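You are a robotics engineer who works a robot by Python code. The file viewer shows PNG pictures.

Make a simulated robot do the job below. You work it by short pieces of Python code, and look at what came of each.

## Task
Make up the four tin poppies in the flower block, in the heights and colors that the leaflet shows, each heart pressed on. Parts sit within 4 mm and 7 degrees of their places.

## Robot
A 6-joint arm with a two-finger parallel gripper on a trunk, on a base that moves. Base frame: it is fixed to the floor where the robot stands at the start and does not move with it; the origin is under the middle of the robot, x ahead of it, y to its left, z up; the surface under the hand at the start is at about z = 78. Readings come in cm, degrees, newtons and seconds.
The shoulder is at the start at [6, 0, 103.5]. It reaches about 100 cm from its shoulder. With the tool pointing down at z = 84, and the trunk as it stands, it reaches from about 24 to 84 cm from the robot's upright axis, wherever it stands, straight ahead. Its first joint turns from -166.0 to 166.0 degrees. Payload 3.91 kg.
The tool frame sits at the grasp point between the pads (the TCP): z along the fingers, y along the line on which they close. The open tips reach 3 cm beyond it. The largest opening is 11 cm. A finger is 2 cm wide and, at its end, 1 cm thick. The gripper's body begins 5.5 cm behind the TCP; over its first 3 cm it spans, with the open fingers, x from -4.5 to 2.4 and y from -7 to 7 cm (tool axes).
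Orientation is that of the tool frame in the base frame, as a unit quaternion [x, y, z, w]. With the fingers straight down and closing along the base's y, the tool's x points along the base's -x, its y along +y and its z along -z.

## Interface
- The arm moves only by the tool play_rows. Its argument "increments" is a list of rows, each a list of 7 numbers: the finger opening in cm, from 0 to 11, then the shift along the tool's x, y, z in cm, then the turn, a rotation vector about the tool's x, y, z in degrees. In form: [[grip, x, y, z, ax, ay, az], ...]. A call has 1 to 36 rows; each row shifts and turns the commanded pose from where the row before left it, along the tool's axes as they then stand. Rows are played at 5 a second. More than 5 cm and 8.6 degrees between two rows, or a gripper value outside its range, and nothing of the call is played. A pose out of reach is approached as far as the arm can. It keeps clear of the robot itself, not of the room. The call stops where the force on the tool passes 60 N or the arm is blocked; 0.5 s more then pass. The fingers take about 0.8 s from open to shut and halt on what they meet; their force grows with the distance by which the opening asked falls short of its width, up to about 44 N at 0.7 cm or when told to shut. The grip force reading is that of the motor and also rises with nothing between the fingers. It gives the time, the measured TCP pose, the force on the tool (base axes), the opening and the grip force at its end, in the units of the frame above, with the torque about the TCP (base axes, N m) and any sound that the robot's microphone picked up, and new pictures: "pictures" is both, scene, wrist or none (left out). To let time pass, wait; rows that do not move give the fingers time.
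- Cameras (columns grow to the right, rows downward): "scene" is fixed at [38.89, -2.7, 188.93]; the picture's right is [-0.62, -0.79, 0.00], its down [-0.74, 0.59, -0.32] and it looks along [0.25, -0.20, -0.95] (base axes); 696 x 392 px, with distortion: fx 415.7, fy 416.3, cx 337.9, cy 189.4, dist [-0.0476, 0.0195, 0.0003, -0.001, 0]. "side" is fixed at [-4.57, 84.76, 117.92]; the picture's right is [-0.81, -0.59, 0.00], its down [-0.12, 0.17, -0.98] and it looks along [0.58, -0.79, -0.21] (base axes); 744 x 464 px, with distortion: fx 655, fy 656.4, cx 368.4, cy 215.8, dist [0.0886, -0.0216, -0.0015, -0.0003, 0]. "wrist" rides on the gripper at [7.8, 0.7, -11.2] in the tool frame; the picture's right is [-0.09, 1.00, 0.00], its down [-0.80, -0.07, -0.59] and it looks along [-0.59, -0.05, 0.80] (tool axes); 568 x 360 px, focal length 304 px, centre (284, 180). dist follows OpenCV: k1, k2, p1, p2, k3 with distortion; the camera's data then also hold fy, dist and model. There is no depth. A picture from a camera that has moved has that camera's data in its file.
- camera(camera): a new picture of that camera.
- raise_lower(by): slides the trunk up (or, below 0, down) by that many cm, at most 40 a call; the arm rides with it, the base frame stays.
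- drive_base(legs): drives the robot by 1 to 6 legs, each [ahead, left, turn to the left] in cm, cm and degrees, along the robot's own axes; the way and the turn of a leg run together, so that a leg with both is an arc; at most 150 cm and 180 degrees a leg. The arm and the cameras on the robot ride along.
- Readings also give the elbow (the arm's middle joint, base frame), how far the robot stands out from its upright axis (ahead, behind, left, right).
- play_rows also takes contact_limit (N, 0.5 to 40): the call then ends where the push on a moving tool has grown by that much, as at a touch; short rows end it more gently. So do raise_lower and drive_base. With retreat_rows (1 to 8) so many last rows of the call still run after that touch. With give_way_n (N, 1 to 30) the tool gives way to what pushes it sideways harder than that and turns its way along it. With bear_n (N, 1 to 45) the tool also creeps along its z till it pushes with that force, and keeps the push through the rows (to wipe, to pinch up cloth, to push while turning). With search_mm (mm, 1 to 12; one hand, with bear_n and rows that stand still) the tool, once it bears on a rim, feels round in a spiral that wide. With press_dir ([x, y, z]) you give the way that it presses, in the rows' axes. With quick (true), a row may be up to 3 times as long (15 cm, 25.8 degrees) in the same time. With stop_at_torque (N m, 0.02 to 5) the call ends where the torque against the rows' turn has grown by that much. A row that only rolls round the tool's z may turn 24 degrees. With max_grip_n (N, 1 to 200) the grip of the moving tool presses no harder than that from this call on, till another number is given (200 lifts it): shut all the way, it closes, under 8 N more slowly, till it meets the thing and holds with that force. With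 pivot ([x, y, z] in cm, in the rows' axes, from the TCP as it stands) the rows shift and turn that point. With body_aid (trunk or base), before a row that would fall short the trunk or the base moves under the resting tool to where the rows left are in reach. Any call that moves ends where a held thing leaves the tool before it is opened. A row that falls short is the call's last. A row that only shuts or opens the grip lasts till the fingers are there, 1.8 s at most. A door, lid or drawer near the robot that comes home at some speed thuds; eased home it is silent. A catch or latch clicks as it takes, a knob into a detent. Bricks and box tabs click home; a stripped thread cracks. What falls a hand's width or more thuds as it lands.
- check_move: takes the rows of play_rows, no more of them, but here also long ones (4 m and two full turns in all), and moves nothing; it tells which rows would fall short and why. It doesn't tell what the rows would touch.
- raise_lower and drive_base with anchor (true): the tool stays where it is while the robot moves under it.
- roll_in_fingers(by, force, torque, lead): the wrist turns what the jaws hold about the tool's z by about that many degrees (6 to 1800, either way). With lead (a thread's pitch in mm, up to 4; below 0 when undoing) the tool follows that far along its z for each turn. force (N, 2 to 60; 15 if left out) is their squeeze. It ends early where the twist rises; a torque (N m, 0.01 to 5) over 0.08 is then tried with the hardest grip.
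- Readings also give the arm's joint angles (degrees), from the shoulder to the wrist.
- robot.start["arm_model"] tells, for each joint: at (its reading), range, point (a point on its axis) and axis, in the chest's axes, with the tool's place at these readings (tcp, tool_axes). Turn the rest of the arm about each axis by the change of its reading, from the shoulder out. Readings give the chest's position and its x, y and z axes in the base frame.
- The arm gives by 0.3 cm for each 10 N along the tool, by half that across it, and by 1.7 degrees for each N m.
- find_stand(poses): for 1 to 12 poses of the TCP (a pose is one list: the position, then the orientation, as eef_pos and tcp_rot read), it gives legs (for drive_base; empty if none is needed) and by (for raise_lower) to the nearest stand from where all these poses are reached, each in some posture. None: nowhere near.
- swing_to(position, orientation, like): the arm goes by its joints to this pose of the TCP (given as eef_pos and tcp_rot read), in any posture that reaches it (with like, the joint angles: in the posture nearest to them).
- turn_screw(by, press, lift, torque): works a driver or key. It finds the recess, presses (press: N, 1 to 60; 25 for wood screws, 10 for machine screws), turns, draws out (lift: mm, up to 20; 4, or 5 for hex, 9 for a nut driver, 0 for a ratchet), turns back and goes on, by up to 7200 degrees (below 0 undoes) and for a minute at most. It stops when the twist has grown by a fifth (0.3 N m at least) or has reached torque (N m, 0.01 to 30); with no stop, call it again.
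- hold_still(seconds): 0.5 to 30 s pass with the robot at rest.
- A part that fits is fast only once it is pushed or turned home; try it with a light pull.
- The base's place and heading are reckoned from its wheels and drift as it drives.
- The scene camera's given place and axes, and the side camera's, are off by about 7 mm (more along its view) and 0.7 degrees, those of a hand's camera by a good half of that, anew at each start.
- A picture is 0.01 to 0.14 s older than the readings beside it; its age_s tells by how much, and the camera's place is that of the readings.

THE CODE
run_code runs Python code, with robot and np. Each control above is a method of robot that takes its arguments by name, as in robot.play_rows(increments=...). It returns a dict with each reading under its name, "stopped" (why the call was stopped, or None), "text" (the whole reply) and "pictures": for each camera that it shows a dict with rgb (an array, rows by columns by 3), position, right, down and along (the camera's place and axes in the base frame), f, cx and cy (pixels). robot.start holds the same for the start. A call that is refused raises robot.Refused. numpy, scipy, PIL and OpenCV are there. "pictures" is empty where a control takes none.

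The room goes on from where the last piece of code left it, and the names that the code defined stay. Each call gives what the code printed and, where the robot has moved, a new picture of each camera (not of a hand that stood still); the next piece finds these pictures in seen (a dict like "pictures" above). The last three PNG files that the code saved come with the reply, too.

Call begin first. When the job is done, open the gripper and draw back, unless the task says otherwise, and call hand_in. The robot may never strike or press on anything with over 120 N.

Request:
begin()

```text
The code runs in /workdir/runs/start0.
t: 0.0
eef_pos: [49.4, -15.58, 114.16]
tcp_rot: [0.0, 1.0, -0.001, 0.0]
force: [-0.2, 0.0, -0.1]
torque: [0.04, -0.03, 0.0]
opening: 10.99
gripper_force: 0.1
joint angles: [11.6, 21.2, 0.0, 78.0, 0.0, 80.8, -11.6]
elbow: [16.97, -2.36, 145.17]
trunk travel left (down, up): [-45.0, 9.0]
robot x, y, heading: [-0.03, -0.15, 0.0]
stands out: [54.8, 28.0, 28.0, 28.0]
chest position: [0.05, -0.02, 103.49]
chest axes: [[1.0, 0.0, -0.0008], [0.0, 1.0, 0.0004], [0.0008, -0.0004, 1.0]]
at 0 s; pictures: scene, wrist, side
```

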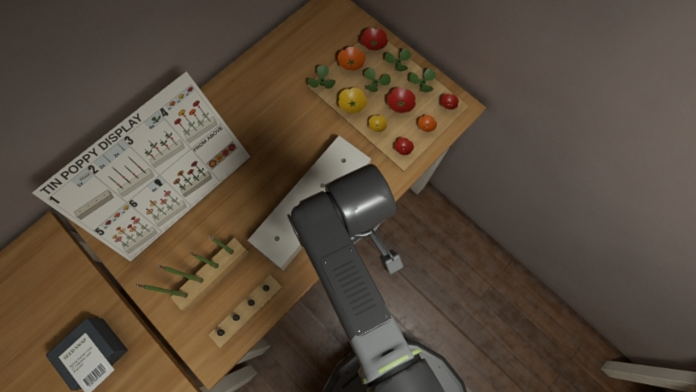

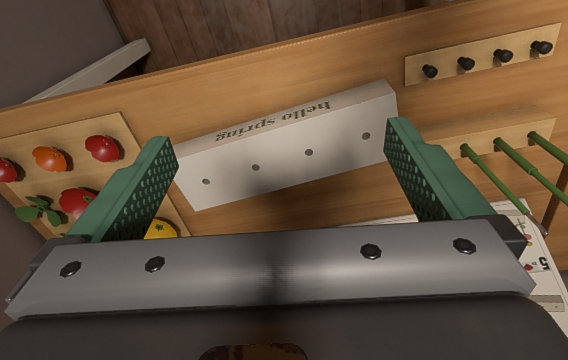

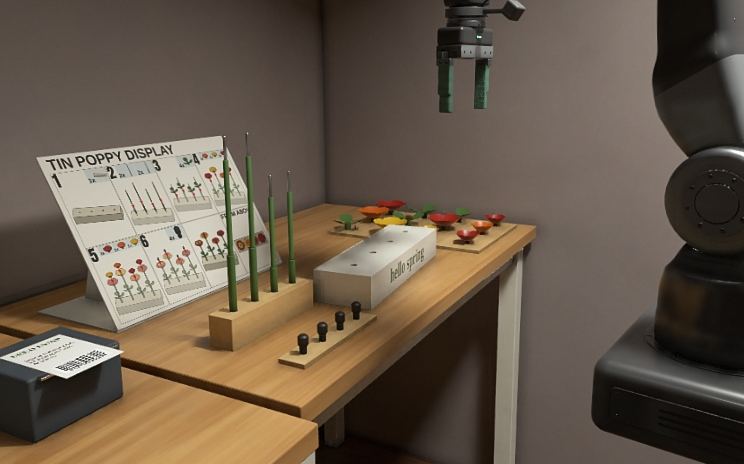

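```python
import cv2, json
from PIL import Image
print(robot.start.keys())
print(robot.start['arm_model'])
for k,v in robot.start['pictures'].items():
    print(k,{a:b for a,b in v.items() if a!='rgb'})
def crop(img,box,s,name):
    im=Image.fromarray(img).crop(box); im=im.resize((int(im.width*s),int(im.height*s)),Image.LANCZOS); im.save(name)
P=robot.start['pictures']
crop(P['scene']['rgb'],(20,60,270,280),5,'a.png')
crop(P['side']['rgb'],(20,120,330,370),4,'b.png')
crop(P['scene']['rgb'],(290,10,490,190),5,'c.png')
```

```text
dict_keys(['stopped', 'text', 't', 'eef_pos', 'tcp_rot', 'force', 'torque', 'opening', 'gripper_force', 'joint angles', 'elbow', 'trunk travel left (down, up)', 'robot x, y, heading', 'stands out', 'chest position', 'chest axes', 'pictures', 'arm_model'])
{'at': [11.63, 21.19, 0.0, 77.96, 0.0, 80.85, -11.64], 'range': [[-164.0, 164.0], [-84.0, 118.0], [0.0, 0.0], [2.0, 152.0], [-164.0, 164.0], [-115.0, 115.0], [-172.0, 172.0]], 'point': [[5.93, 0.03, -17.98], [5.92, 0.04, 0.02], [10.47, -0.9, 12.05], [16.54, -2.14, 41.93], [26.91, -4.28, 35.17], [49.27, -15.53, 31.3], [49.28, -15.53, 24.3]], 'axis': [[0.0008, -0.0004, -1.0], [0.2016, 0.9795, -0.0002], [0.0, 0.0, 0.0], [0.2016, 0.9795, -0.0002], [0.9671, -0.1991, -0.1581], [0.2016, 0.9795, -0.0002], [0.0009, -0.0004, -1.0]], 'slides': [False, False, False, False, False, False, False], 'tcp': [49.29, -15.53, 10.8], 'tool_axes': [[-1.0, -0.0002, -0.0009], [-0.0002, 1.0, -0.0004], [0.0009, -0.0004, -1.0]]}
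scene {'position': array([ 38.89,  -2.7 , 188.93]), 'right': array([-0.6184, -0.7859,  0.    ]), 'down': array([-0.745 ,  0.5862, -0.3182]), 'along': array([ 0.2501, -0.1968, -0.948 ]), 'f': 415.7, 'cx': 337.9, 'cy': 189.4, 'fy': 416.3, 'dist': array([-0.0476,  0.0195,  0.0003, -0.001 ,  0.    ]), 'model': 'radial', 'age_s': 0.09}
wrist {'position': array([ 41.73, -14.94, 125.24]), 'right': array([8.770e-02, 9.961e-01, 8.000e-04]), 'down': array([ 0.8009, -0.071 ,  0.5946]), 'along': array([ 0.5923, -0.0515, -0.804 ]), 'f': 303.5, 'cx': 284.0, 'cy': 180.0, 'age_s': 0.082}
side {'position': array([ -4.57,  84.76, 117.92]), 'right': array([-0.8082, -0.5889,  0.    ]), 'down': array([-0.1241,  0.1703, -0.9776]), 'along': array([ 0.5757, -0.7901, -0.2107]), 'f': 655.0, 'cx': 368.4, 'cy': 215.8, 'fy': 656.4, 'dist': array([ 0.0886, -0.0216, -0.0015, -0.0003,  0.    ]), 'model': 'radial', 'age_s': 0.097}
at 0 s; pictures: a.png, b.png, c.png
```

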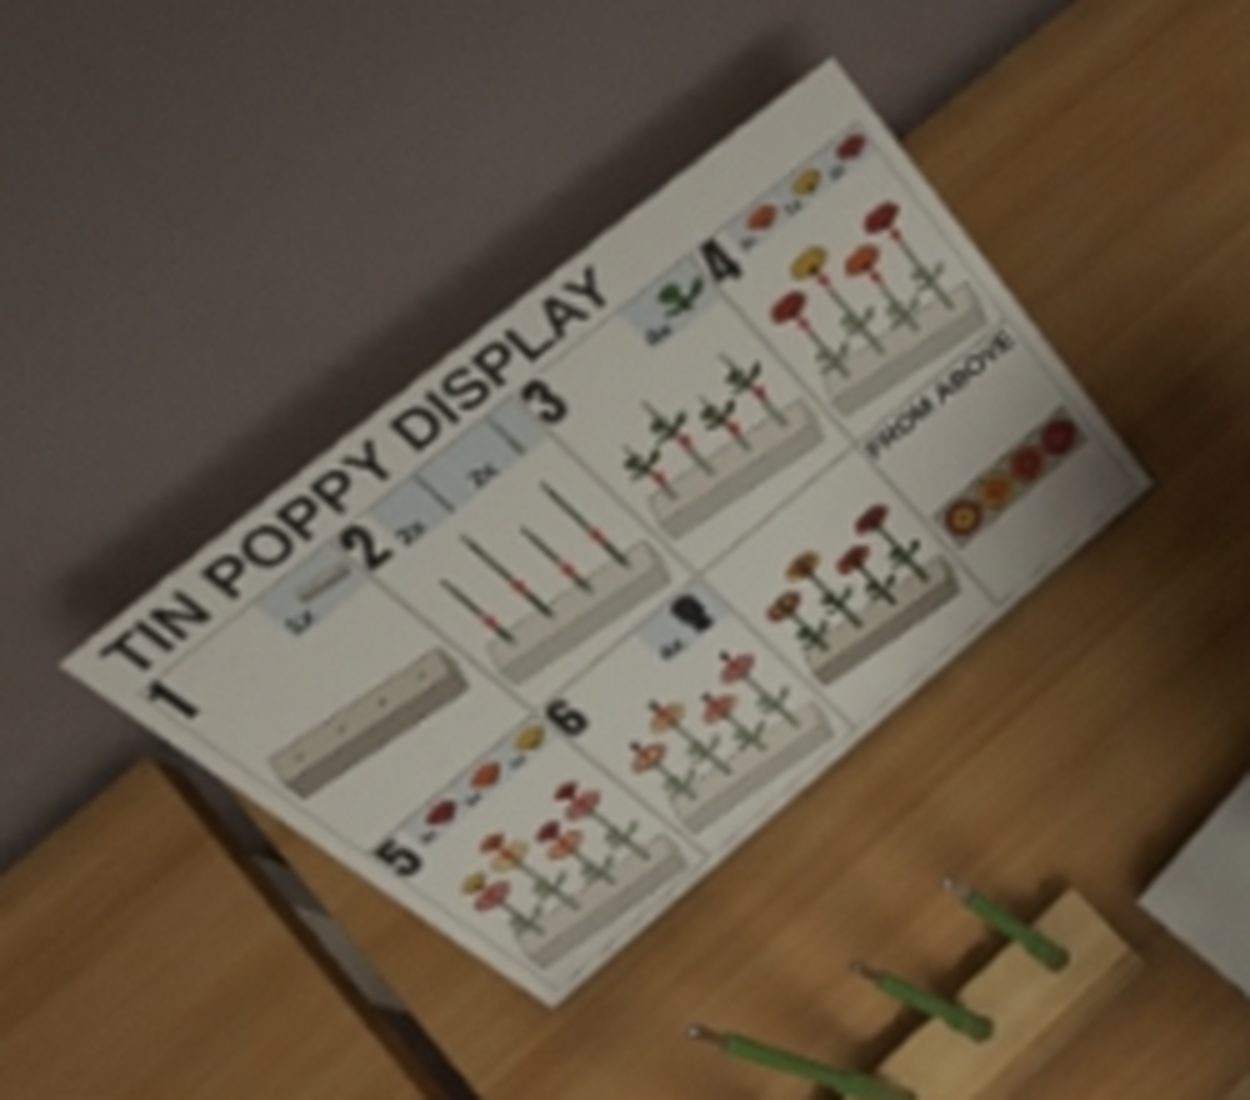

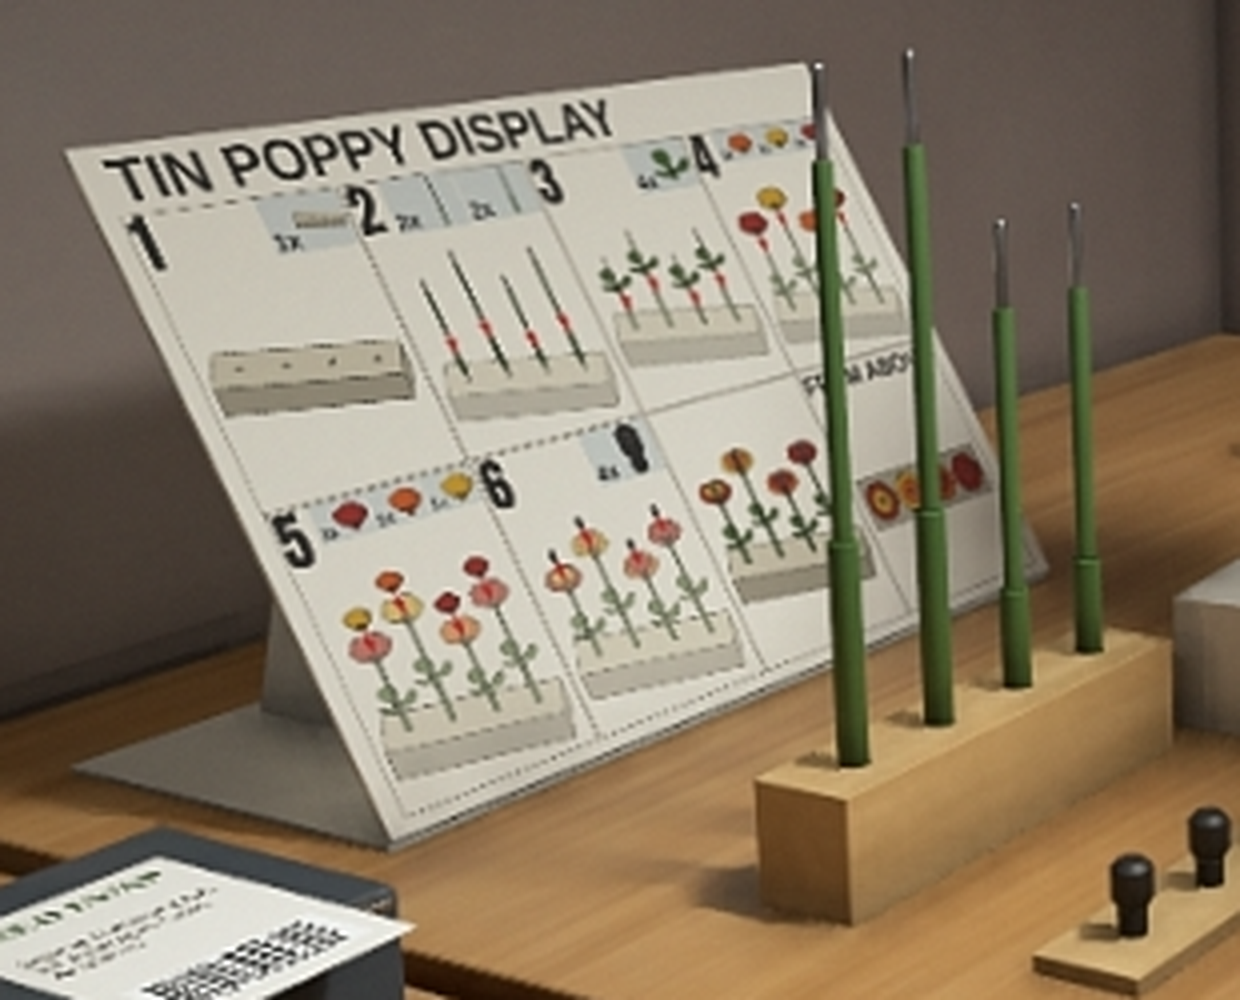

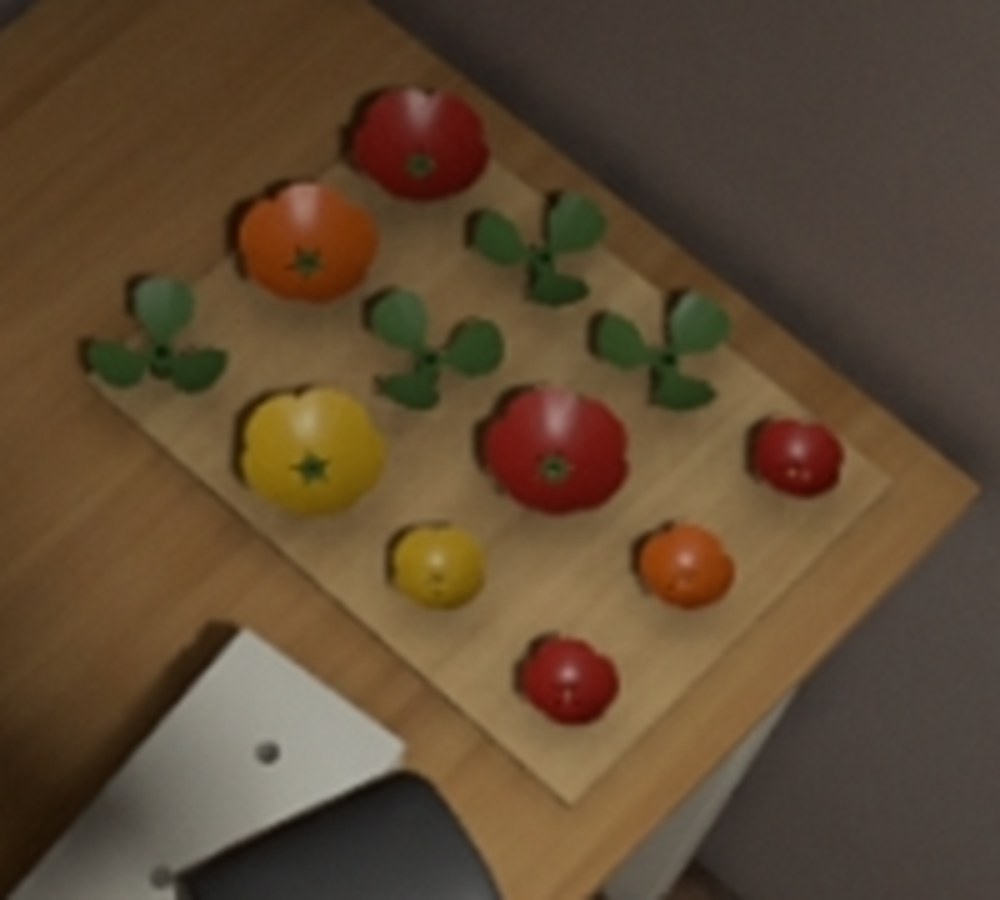

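```python
from scipy.spatial.transform import Rotation as Rot
from scipy.optimize import least_squares
import pickle
np.set_printoptions(precision=2,suppress=True,linewidth=150)
def Kmat(c): return np.array([[c['f'],0,c['cx']],[0,c.get('fy',c['f']),c['cy']],[0,0,1.]])
def Rc(c): return np.array([c['right'],c['down'],c['along']],float).T
def ray(c,uv):
    d=np.array(c.get('dist',np.zeros(5)),float)
    n=cv2.undistortPoints(np.array([[uv]],float),Kmat(c),d)[0,0]
    v=Rc(c)@np.array([n[0],n[1],1.]); return np.array(c['position'],float),v/np.linalg.norm(v)
def onz(c,uv,z):
    o,v=ray(c,uv); return o+v*(z-o[2])/v[2]
def proj(c,p):
    p=np.atleast_2d(np.array(p,float)); q=(p-c['position'])@Rc(c)
    d=np.array(c.get('dist',np.zeros(5)),float)
    return cv2.projectPoints(q,np.zeros(3),np.zeros(3),Kmat(c),d)[0][:,0].squeeze()
def tri(obs):
    A=np.zeros((3,3));b=np.zeros(3)
    for c,uv in obs:
        o,v=ray(c,uv);M=np.eye(3)-np.outer(v,v);A+=M;b+=M@o
    p=np.linalg.solve(A,b); return p,[np.round(proj(c,p)-uv,1) for c,uv in obs]
S,W,D=P['scene'],P['wrist'],P['side']
print('stem tips')
for a,b in [((138.5,285),(224.5,136)),((159,266),(247,132.5)),((191,253),(270,175)),((210,237),(288.5,171))]:
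    print(tri([(S,a),(D,b)]))
print('holes')
for w in [(366,135.5),(309,152.5),(255.5,167),(206,181)]:
    print(onz(W,w,83))
print(tri([(S,(277,238.5)),(D,(353.5,265)),(W,(366,135.5))]))
print(tri([(S,(343.5,160.5)),(W,(206,181))]))
print('leaflet')
print(tri([(S,(32,192.5)),(D,(36.5,157.5))]),tri([(S,(186.5,71.5)),(D,(222,135.5))]),tri([(S,(131,261)),(D,(118,332))]),onz(S,(251,156),78))
print('hearts')
for a,b in [((221,332),(303,337)),((236,316.5),(322.5,325)),((251,302),(340,314)),((266,288),(356,304))]:
    print(tri([(S,a),(D,b)]))
for n,u in dict(R1=(374,43),O=(351.5,62),L1=(398,62),L2=(322,81),L3=(376,82),L4=(423,82),Y=(352.5,103.5),R2=(401,103),r1=(449.5,104),o=(426.5,126),y=(377.5,125.5),r2=(403.5,149)).items():
    print(n,onz(S,u,80.5))
print('table',onz(S,(486,108),78),onz(S,(208,389),78),onz(S,(52,213),78))
```

```text
stem tips
(array([ 67.55,  21.56, 109.6 ]), [array([4.3, 0.6]), array([-5.1, -2.3])])
(array([ 68.19,  16.64, 109.71]), [array([4.1, 0.7]), array([-4.9, -2.1])])
(array([ 68.9 ,  11.62, 102.71]), [array([4.2, 1. ]), array([-5.3, -1.9])])
(array([ 69.39,   6.72, 102.67]), [array([3.6, 0.9]), array([-4.5, -1.5])])
holes
[65.37 -4.13 83.  ]
[ 67.68 -13.12  83.  ]
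[ 69.72 -22.17  83.  ]
[ 71.87 -31.14  83.  ]
(array([64.73, -4.49, 84.66]), [array([3.6, 1.6]), array([-4.4, -0.5]), array([0.3, 1.7])])
(array([ 72.89, -31.57,  81.59]), [array([ 0.4, -0.2]), array([0.6, 0. ])])
leaflet
(array([100.32,  31.24, 105.23]), [array([6. , 0.5]), array([-6.7, -3.9])]) (array([105.09, -10.74, 105.4 ]), [array([4.7, 1.5]), array([-4.8, -2.2])]) (array([85.43, 29.44, 78.71]), [array([4.3, 0.6]), array([-6.9, -2.5])]) [ 91.74 -12.24  78.  ]
hearts
(array([55.22, 19.9 , 81.67]), [array([3.4, 1. ]), array([-5.9, -1.4])])
(array([55.92, 14.89, 81.7 ]), [array([3.6, 1.1]), array([-6.1, -1.4])])
(array([56.49,  9.97, 81.77]), [array([3.5, 1.2]), array([-5.8, -1.2])])
(array([57.02,  5.07, 81.83]), [array([3.2, 1.1]), array([-5.2, -1. ])])
R1 [ 98.56 -64.11  80.5 ]
O [ 97.4  -54.09  80.5 ]
L1 [ 88.57 -65.41  80.5 ]
L2 [ 97.62 -42.8   80.5 ]
L3 [ 87.26 -55.44  80.5 ]
L4 [ 78.48 -66.69  80.5 ]
Y [ 85.89 -45.19  80.5 ]
R2 [ 77.14 -56.65  80.5 ]
r1 [ 67.99 -67.85  80.5 ]
o [ 66.82 -57.51  80.5 ]
y [ 75.75 -46.36  80.5 ]
r2 [ 65.46 -47.41  80.5 ]
table [ 60.79 -77.24  78.  ] [47.33 31.14 78.  ] [112.33  41.67  78.  ]
at 0 s; pictures: none, as the robot has not moved
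```

```python
print({k:v for k,v in robot.start.items() if k not in('pictures','text','arm_model')})
st={'r':robot.start,'grip':11.0}
def pose(r=None):
    r=r or st['r']; return np.array(r['eef_pos'],float),Rot.from_quat(r['tcp_rot']).as_matrix()
def Rz(a): return Rot.from_euler('z',a,degrees=True).as_matrix()
def Ry(a): return Rot.from_euler('y',a,degrees=True).as_matrix()
def Rx(a): return Rot.from_euler('x',a,degrees=True).as_matrix()
R0=np.diag([-1.,1,-1])
def ori(yaw=0,pitch=0,roll=0):
    # pitch>0: fingers lean forward from straight down; roll about tool z (180: camera on far/top side)
    return Rz(yaw)@Ry(-pitch)@R0@Rz(roll)
def mkrows(p0,Ra,p1,Rb,grip,step=3.0,astep=6.0,n=None):
    rv=Rot.from_matrix(Ra.T@Rb).as_rotvec(degrees=True)
    if n is None: n=int(max(1,np.ceil(np.linalg.norm(p1-p0)/step),np.ceil(np.linalg.norm(rv)/astep)))
    rows=[];R=Ra.copy();dR=Rot.from_rotvec(rv/n,degrees=True).as_matrix()
    for i in range(n):
        d=R.T@((p1-p0)/n); rows.append([float(grip)]+[float(x) for x in d]+[float(x) for x in rv/n]); R=R@dR
    return rows
def brief(r):
    p,R=pose(r)
    print('t%.1f'%r['t'],'p',p,'z',R[:,2],'F',np.array(r['force']),'T',np.array(r['torque']),'op',r['opening'],r['gripper_force'],'stop:',r['stopped'],{k:v for k,v in r.items() if 'sound' in k or 'heard' in k})
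def play(rows,verbose=True,**kw):
    for i in range(0,len(rows),36):
        r=robot.play_rows(increments=rows[i:i+36],**kw); st['r']=r; st['grip']=rows[min(i+35,len(rows)-1)][0]
        if r['stopped']: break
    if verbose: brief(r)
    return r
def goto(p=None,R=None,grip=None,step=3.0,astep=6.0,**kw):
    p0,Ra=pose()
    p=p0 if p is None else np.array(p,float); R=Ra if R is None else R
    return play(mkrows(p0,Ra,p,R,st['grip'] if grip is None else grip,step,astep),**kw)
def chk(p,R):
    p0,Ra=pose(); return robot.check_move(increments=mkrows(p0,Ra,np.array(p,float),R,st['grip'],n=12))['text']
def quat(R): return [float(x) for x in Rot.from_matrix(R).as_quat()]
print(chk([60,-15,118],ori(0,0,0)))
print(chk([80,-5,113],ori(20,5,0)))
for pt in [0,45,90]:
  for roll in [0,180]:
    print(pt,roll,robot.find_stand(poses=[[65,-4,95]+quat(ori(0,pt,roll))])['text'])
```

```text
{'stopped': None, 't': 0.0, 'eef_pos': [49.4, -15.58, 114.16], 'tcp_rot': [0.0, 1.0, -0.001, 0.0], 'force': [-0.2, 0.0, -0.1], 'torque': [0.04, -0.03, 0.0], 'opening': 10.99, 'gripper_force': 0.1, 'joint angles': [11.6, 21.2, 0.0, 78.0, 0.0, 80.8, -11.6], 'elbow': [16.97, -2.36, 145.17], 'trunk travel left (down, up)': [-45.0, 9.0], 'robot x, y, heading': [-0.03, -0.15, 0.0], 'stands out': [54.8, 28.0, 28.0, 28.0], 'chest position': [0.05, -0.02, 103.49], 'chest axes': [[1.0, 0.0, -0.0008], [0.0, 1.0, 0.0004], [0.0008, -0.0004, 1.0]]}
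every row is in reach
every row is in reach
0 0 legs: []
by: 0.0
0 180 legs: [[0.0, -7.5, 0.0]]
by: 0.0
45 0 legs: []
by: -10.0
45 180 legs: []
by: -10.0
90 0 legs: []
by: 0.0
90 180 legs: []
by: 0.0
at 0 s; pictures: scene, wrist, side
```

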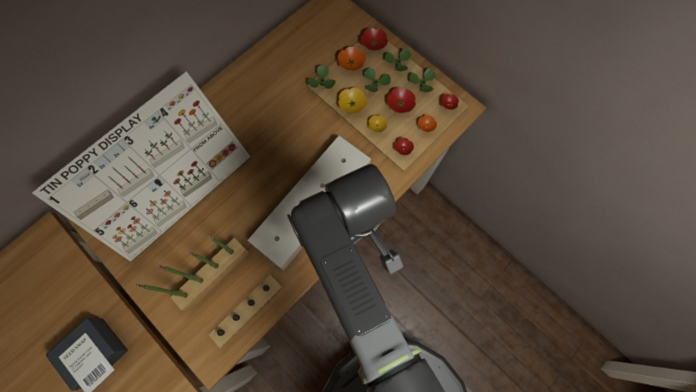

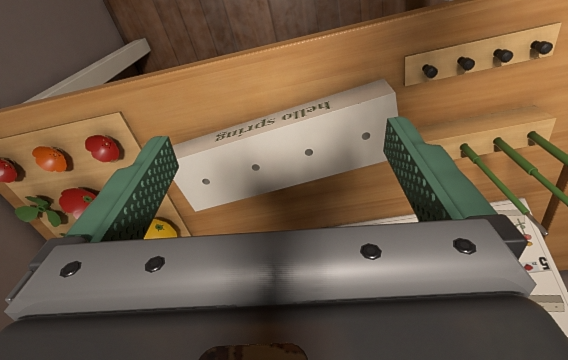

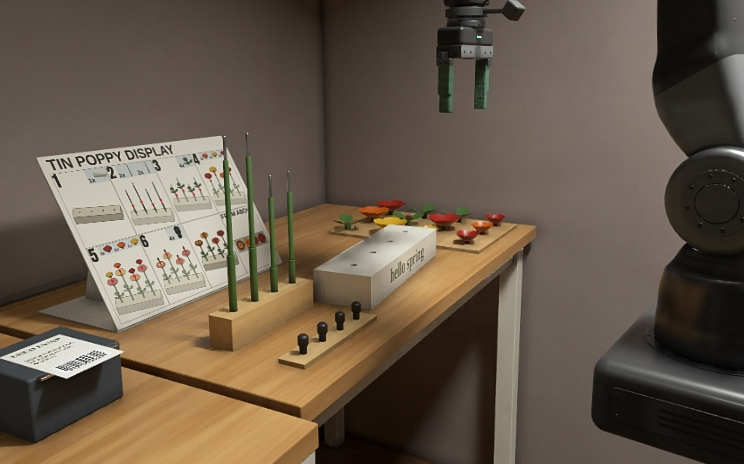

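```python
shots=[]
def snap(name=None,rot=False,s=2):
    r=robot.camera(camera='wrist'); c=r['pictures']['wrist']; c=dict(c); c['tp'],c['tR']=pose(); shots.append(c)
    if name:
        im=Image.fromarray(c['rgb']); 
        if rot: im=im.rotate(180)
        im.resize((int(im.width*s),int(im.height*s)),Image.LANCZOS).save(name)
    return c
snap()
goto([62,-12,122],ori(10,20,0))
snap('a.png',True)
goto([80,-5,113],ori(25,25,0))
c=snap('b.png',True,2.5)
print(st['r']['text'])
```

```text
t1.7 p [ 62.1  -12.13 121.98] z [ 0.33  0.07 -0.94] F [ 0.2 -0.2  0.7] T [0.03 0.04 0.  ] op 10.99 0.1 stop: None {}
t4.5 p [ 79.85  -4.81 113.21] z [ 0.39  0.17 -0.91] F [-0.3  0.2 -1.1] T [0.   0.02 0.02] op 10.99 0.1 stop: None {}
t: 4.5
eef_pos: [79.85, -4.81, 113.21]
tcp_rot: [-0.209, 0.954, 0.045, 0.212]
force: [-0.3, 0.2, -1.1]
torque: [0.0, 0.02, 0.02]
opening: 10.99
gripper_force: 0.1
joint angles: [1.8, 49.5, 0.0, 35.7, 11.3, 72.1, -27.9]
elbow: [35.51, -0.81, 135.19]
joints allow a turn about the tool's z of: [200.0, -140.0]
trunk travel left (down, up): [-45.0, 9.0]
robot x, y, heading: [-0.03, -0.15, 0.0]
stands out: [84.5, 28.0, 28.0, 28.0]
chest position: [0.06, 0.02, 103.39]
chest axes: [[1.0, 0.0, -0.0018], [0.0, 1.0, 0.0002], [0.0018, -0.0002, 1.0]]
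at 4 s; pictures: scene, wrist, side, a.png, b.png
```

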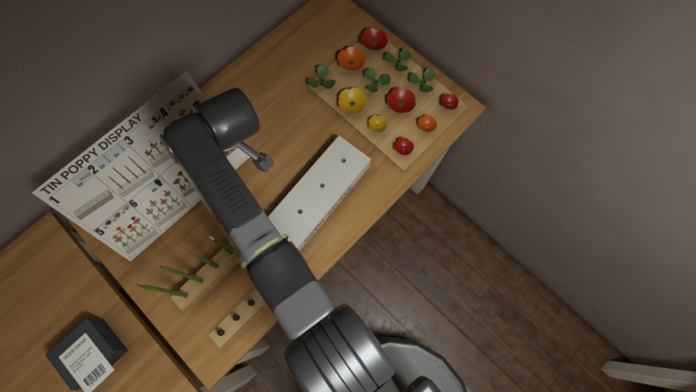

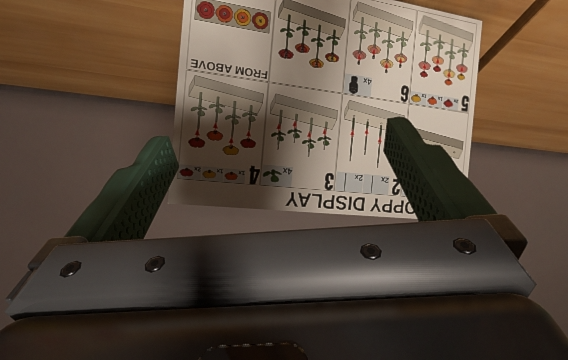

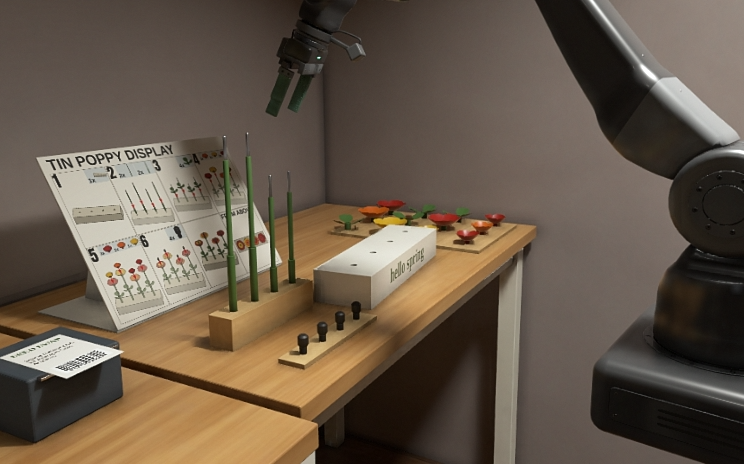

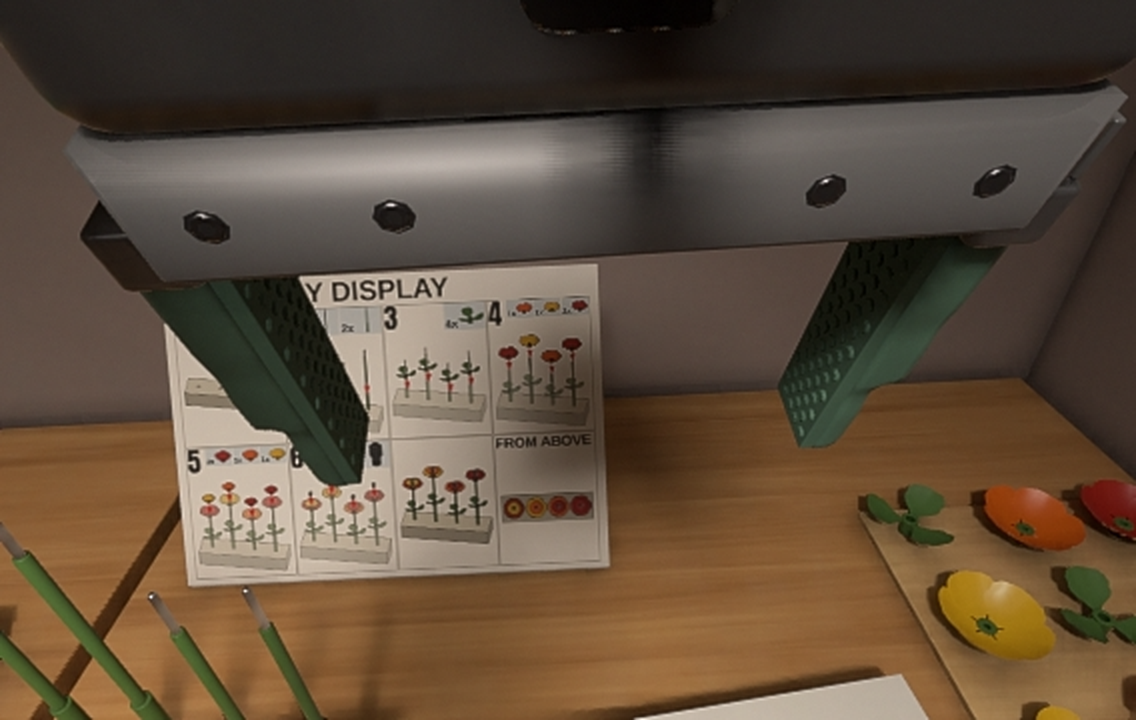

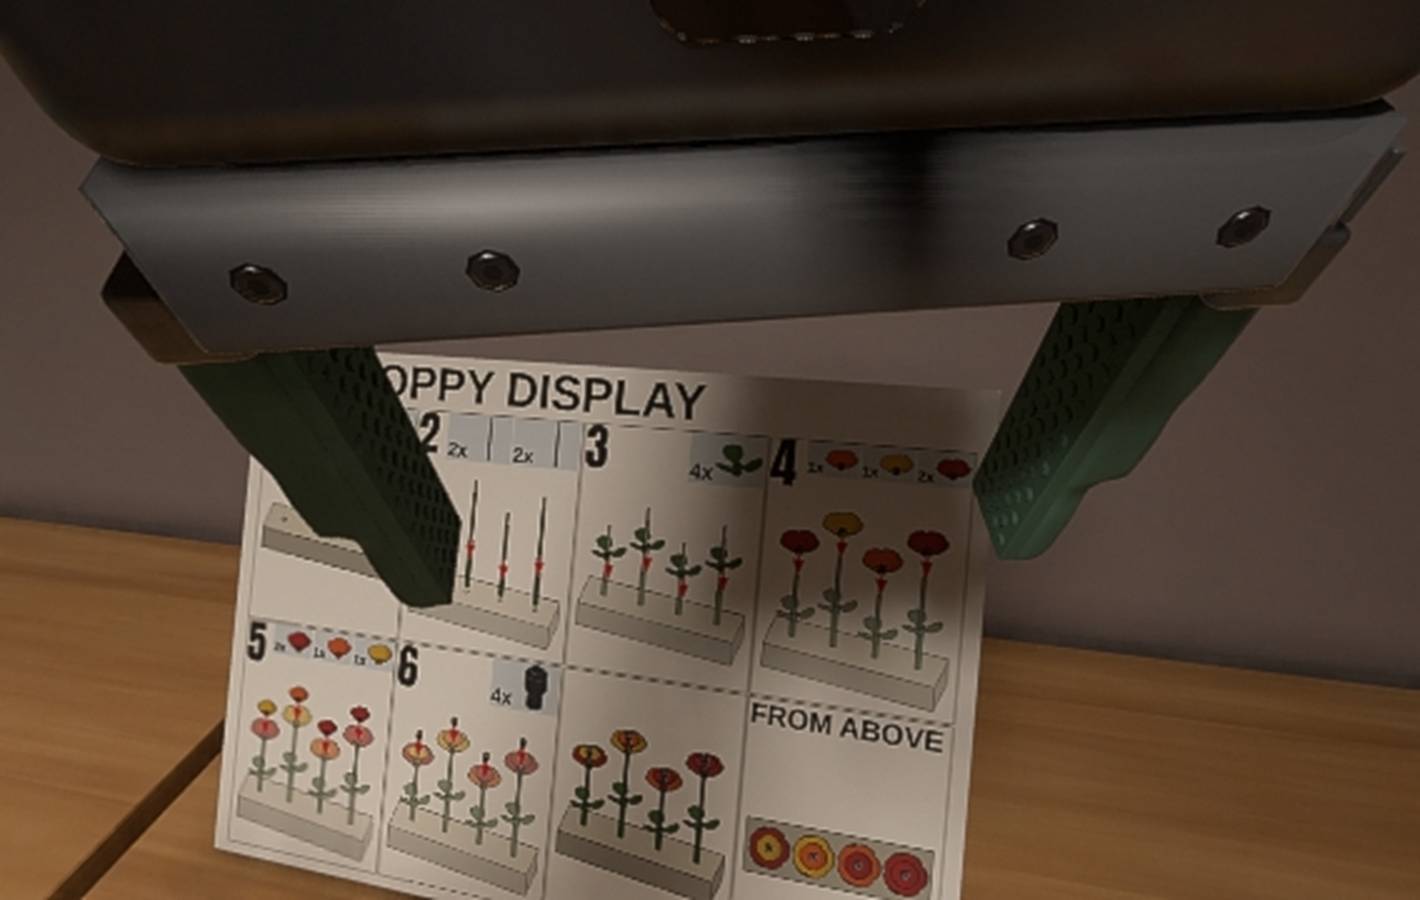

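```python
crop(np.rot90(c['rgb'],2).copy(),(210,270,400,360),6,'a.png')
goto([50,0,122],ori(0,0,0))
print(onz(S,(610,372),45),onz(S,(610,372),78))
r=robot.drive_base(legs=[[12,-35,0],[11,0,0]]); st['r']=r; print(r['text'])
```

```text
t7.7 p [ 49.95  -0.19 121.97] z [ 0.01  0.   -1.  ] F [-0.3  0.1 -0.2] T [ 0.02 -0.02 -0.02] op 10.99 0.2 stop: None {}
[-27.02 -63.52  45.  ] [-11.91 -49.58  78.  ]
t: 11.4
eef_pos: [72.9, -35.52, 121.83]
tcp_rot: [0.0, 1.0, 0.0, 0.003]
force: [0.0, -0.3, -0.1]
torque: [0.0, 0.01, 0.01]
opening: 10.99
gripper_force: 0.1
joint angles: [-8.4, 16.0, 0.0, 72.1, -0.1, 91.5, 8.3]
elbow: [36.1, -34.36, 146.27]
trunk travel left (down, up): [-45.0, 9.0]
robot x, y, heading: [22.79, -35.29, 0.1]
stands out: [54.4, 28.0, 28.0, 28.0]
chest position: [23.07, -35.31, 103.34]
chest axes: [[1.0, -0.0005, -0.0006], [0.0005, 1.0, -0.0001], [0.0006, 0.0001, 1.0]]
at 11 s; pictures: scene, wrist, side, a.png
```

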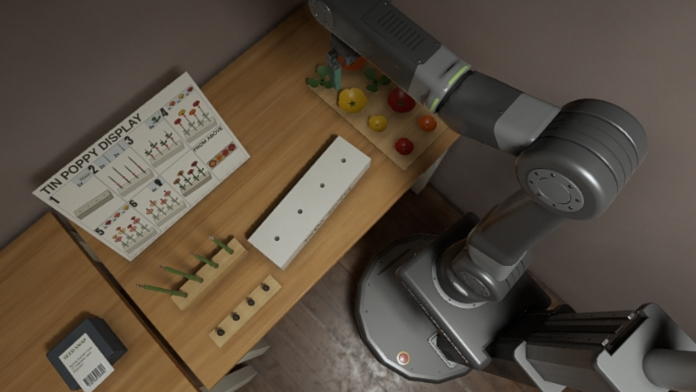

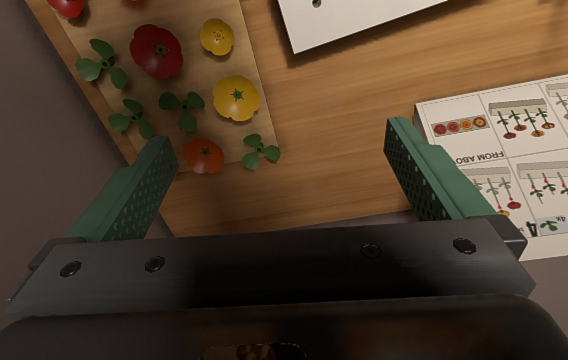

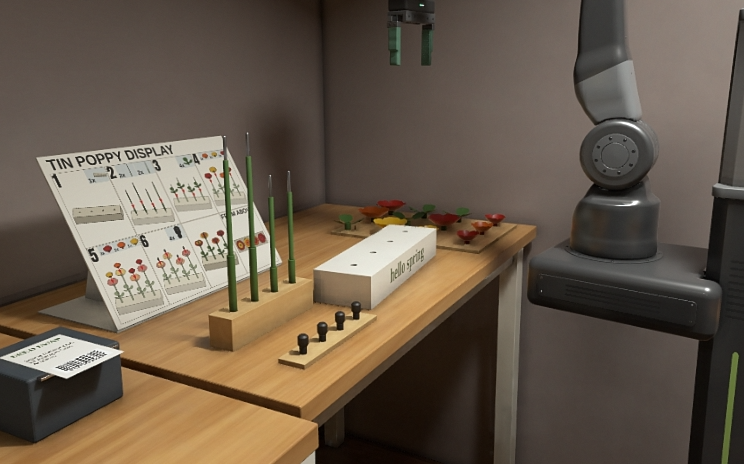

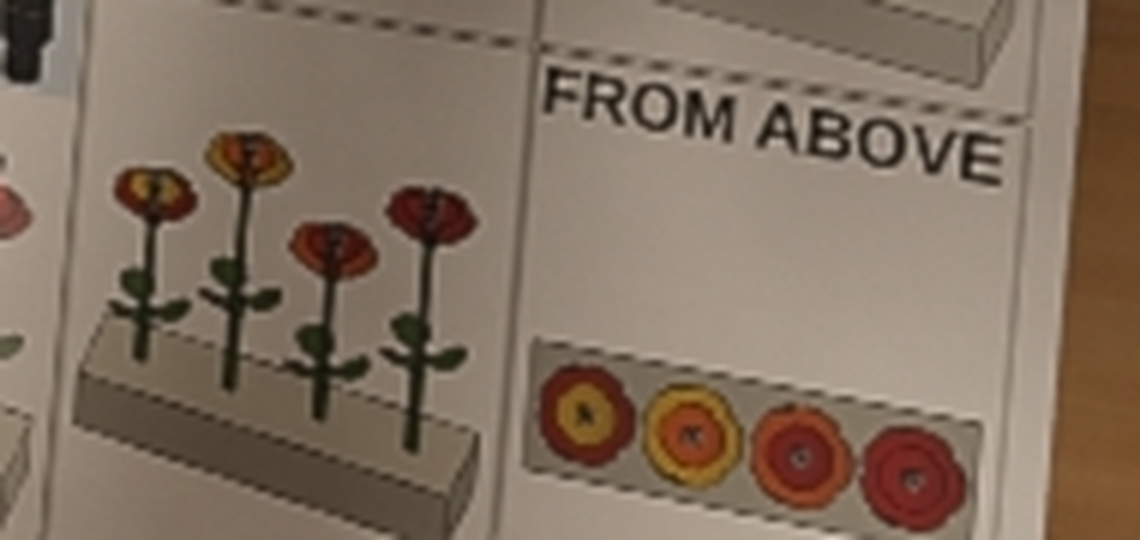

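```python
shots=[]
def montage(cs,name,cols=2,s=1.0,rot=False):
    ims=[(np.rot90(c['rgb'],2) if rot else c['rgb']) for c in cs]
    while len(ims)%cols: ims.append(np.zeros_like(ims[0]))
    M=np.vstack([np.hstack(ims[i:i+cols]) for i in range(0,len(ims),cols)])
    Image.fromarray(M).resize((int(M.shape[1]*s),int(M.shape[0]*s)),Image.LANCZOS).save(name)
views=[([60,-20,108],ori(13,0,0)),([65,-20,96],ori(13,0,0)),([67,-26,90],ori(13,0,0)),([68,-26,100],ori(60,0,0)),([68,-24,97],ori(100,0,0)),([68,-18,100],ori(-35,0,0)),([68,-17,97],ori(-70,0,0)),([67,-20,98],ori(13,-25,0)),([65,-20,92],ori(13,20,0))]
for p,R in views: print(chk(p,R))
```

```text
every row is in reach
every row is in reach
every row is in reach
every row is in reach
every row is in reach
every row is in reach
every row is in reach
every row is in reach
every row is in reach
at 11 s; pictures: scene, wrist, side
```

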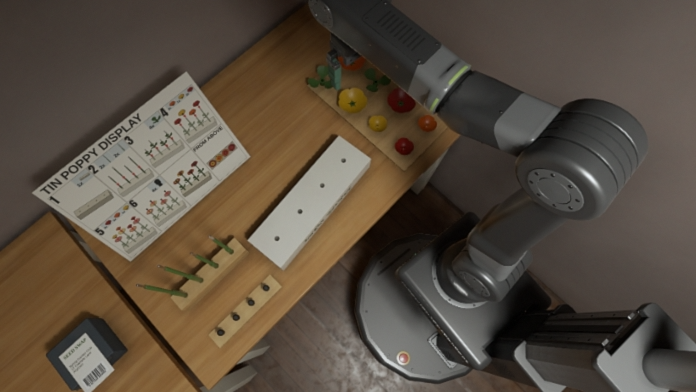

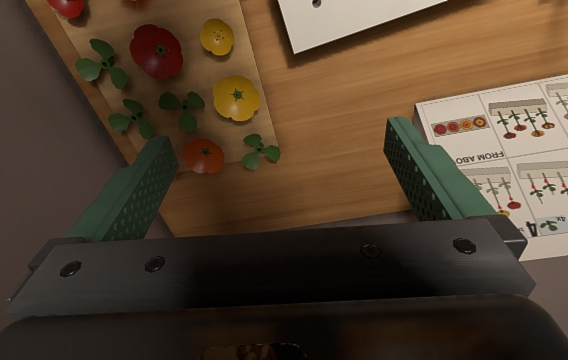

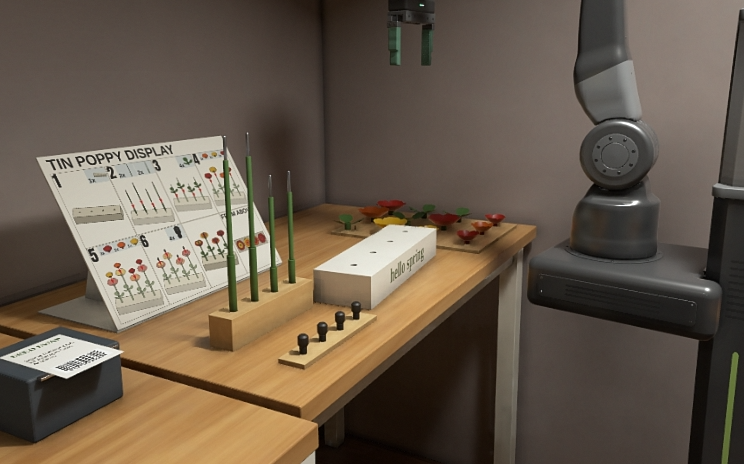

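```python
def hold(s=0.5,verbose=False):
    r=robot.hold_still(seconds=s); st['r']=r
    if verbose: brief(r)
    return r
for p,R in views:
    r=goto(p,R,verbose=False)
    if r['stopped']: print(r['text']); break
    hold(0.6,True); c=snap()
    print('   cam in tool',c['tR'].T@(c['position']-c['tp']),np.round(c['tR'].T@c['along'],4).tolist(), st['r']['chest position'])
montage(shots,'a.png',3,1.0)
```

```text
t15.0 p [ 60.31 -19.91 108.06] z [ 0. -0. -1.] F [ 0.6 -0.6 -0.6] T [-0.02  0.02  0.  ] op 10.99 0.1 stop: None {}
   cam in tool [  7.97   0.47 -10.99] [-0.5948, -0.0513, 0.8023] [23.05, -35.28, 103.34]
t17.7 p [ 64.79 -20.18  95.86] z [ 0.  0. -1.] F [ 0.6 -0.1  0.5] T [ 0.01 -0.01  0.  ] op 10.99 0.1 stop: None {}
   cam in tool [  7.86   0.54 -10.95] [-0.5937, -0.0509, 0.8031] [23.09, -35.26, 103.34]
t19.4 p [ 67.02 -26.02  90.02] z [ 0.  0. -1.] F [0.6 0.2 0.1] T [ 0.02 -0.01  0.  ] op 10.99 0.0 stop: None {}
   cam in tool [  7.59   0.74 -10.95] [-0.5919, -0.0508, 0.8044] [23.11, -35.27, 103.34]
t21.9 p [ 68.16 -25.96 100.08] z [ 0.  0. -1.] F [-0.6 -0.2 -0.3] T [0.   0.01 0.01] op 10.99 0.2 stop: None {}
   cam in tool [  7.9    0.71 -10.95] [-0.5925, -0.0499, 0.804] [23.09, -35.28, 103.34]
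t24.4 p [ 67.8  -23.98  96.92] z [-0.  0. -1.] F [ 0.6 -0.6 -0.4] T [-0.03  0.    0.03] op 10.99 0.1 stop: None {}
   cam in tool [  7.8    0.6  -11.17] [-0.5907, -0.0534, 0.8052] [23.1, -35.27, 103.34]
t29.9 p [ 68.08 -17.86  99.96] z [-0.   -0.01 -1.  ] F [0.4 0.5 0.7] T [0.   0.01 0.03] op 10.99 0.1 stop: None {}
   cam in tool [  7.74   0.58 -11.04] [-0.5929, -0.0515, 0.8036] [23.08, -35.41, 103.4]
t32.3 p [ 67.96 -16.99  96.99] z [-0. -0. -1.] F [-0.4  0.5  0.1] T [ 0.02 -0.01 -0.02] op 10.99 0.0 stop: None {}
   cam in tool [  7.72   0.71 -11.13] [-0.5927, -0.0526, 0.8038] [23.09, -35.41, 103.4]
t36.4 p [ 66.98 -20.07  98.02] z [-0.41 -0.09 -0.91] F [0.2 0.1 0.4] T [ 0.    0.   -0.03] op 10.99 0.1 stop: None {}
   cam in tool [  7.76   0.69 -11.17] [-0.5929, -0.0537, 0.8034] [23.12, -35.41, 103.4]
t39.0 p [ 64.97 -19.97  91.99] z [ 0.34  0.08 -0.94] F [-0.3 -0.7 -0.6] T [0.   0.02 0.02] op 10.99 0.0 stop: None {}
   cam in tool [  7.87   0.75 -11.18] [-0.5932, -0.0542, 0.8032] [23.06, -35.42, 103.4]
at 39 s; pictures: scene, wrist, side, a.png
```

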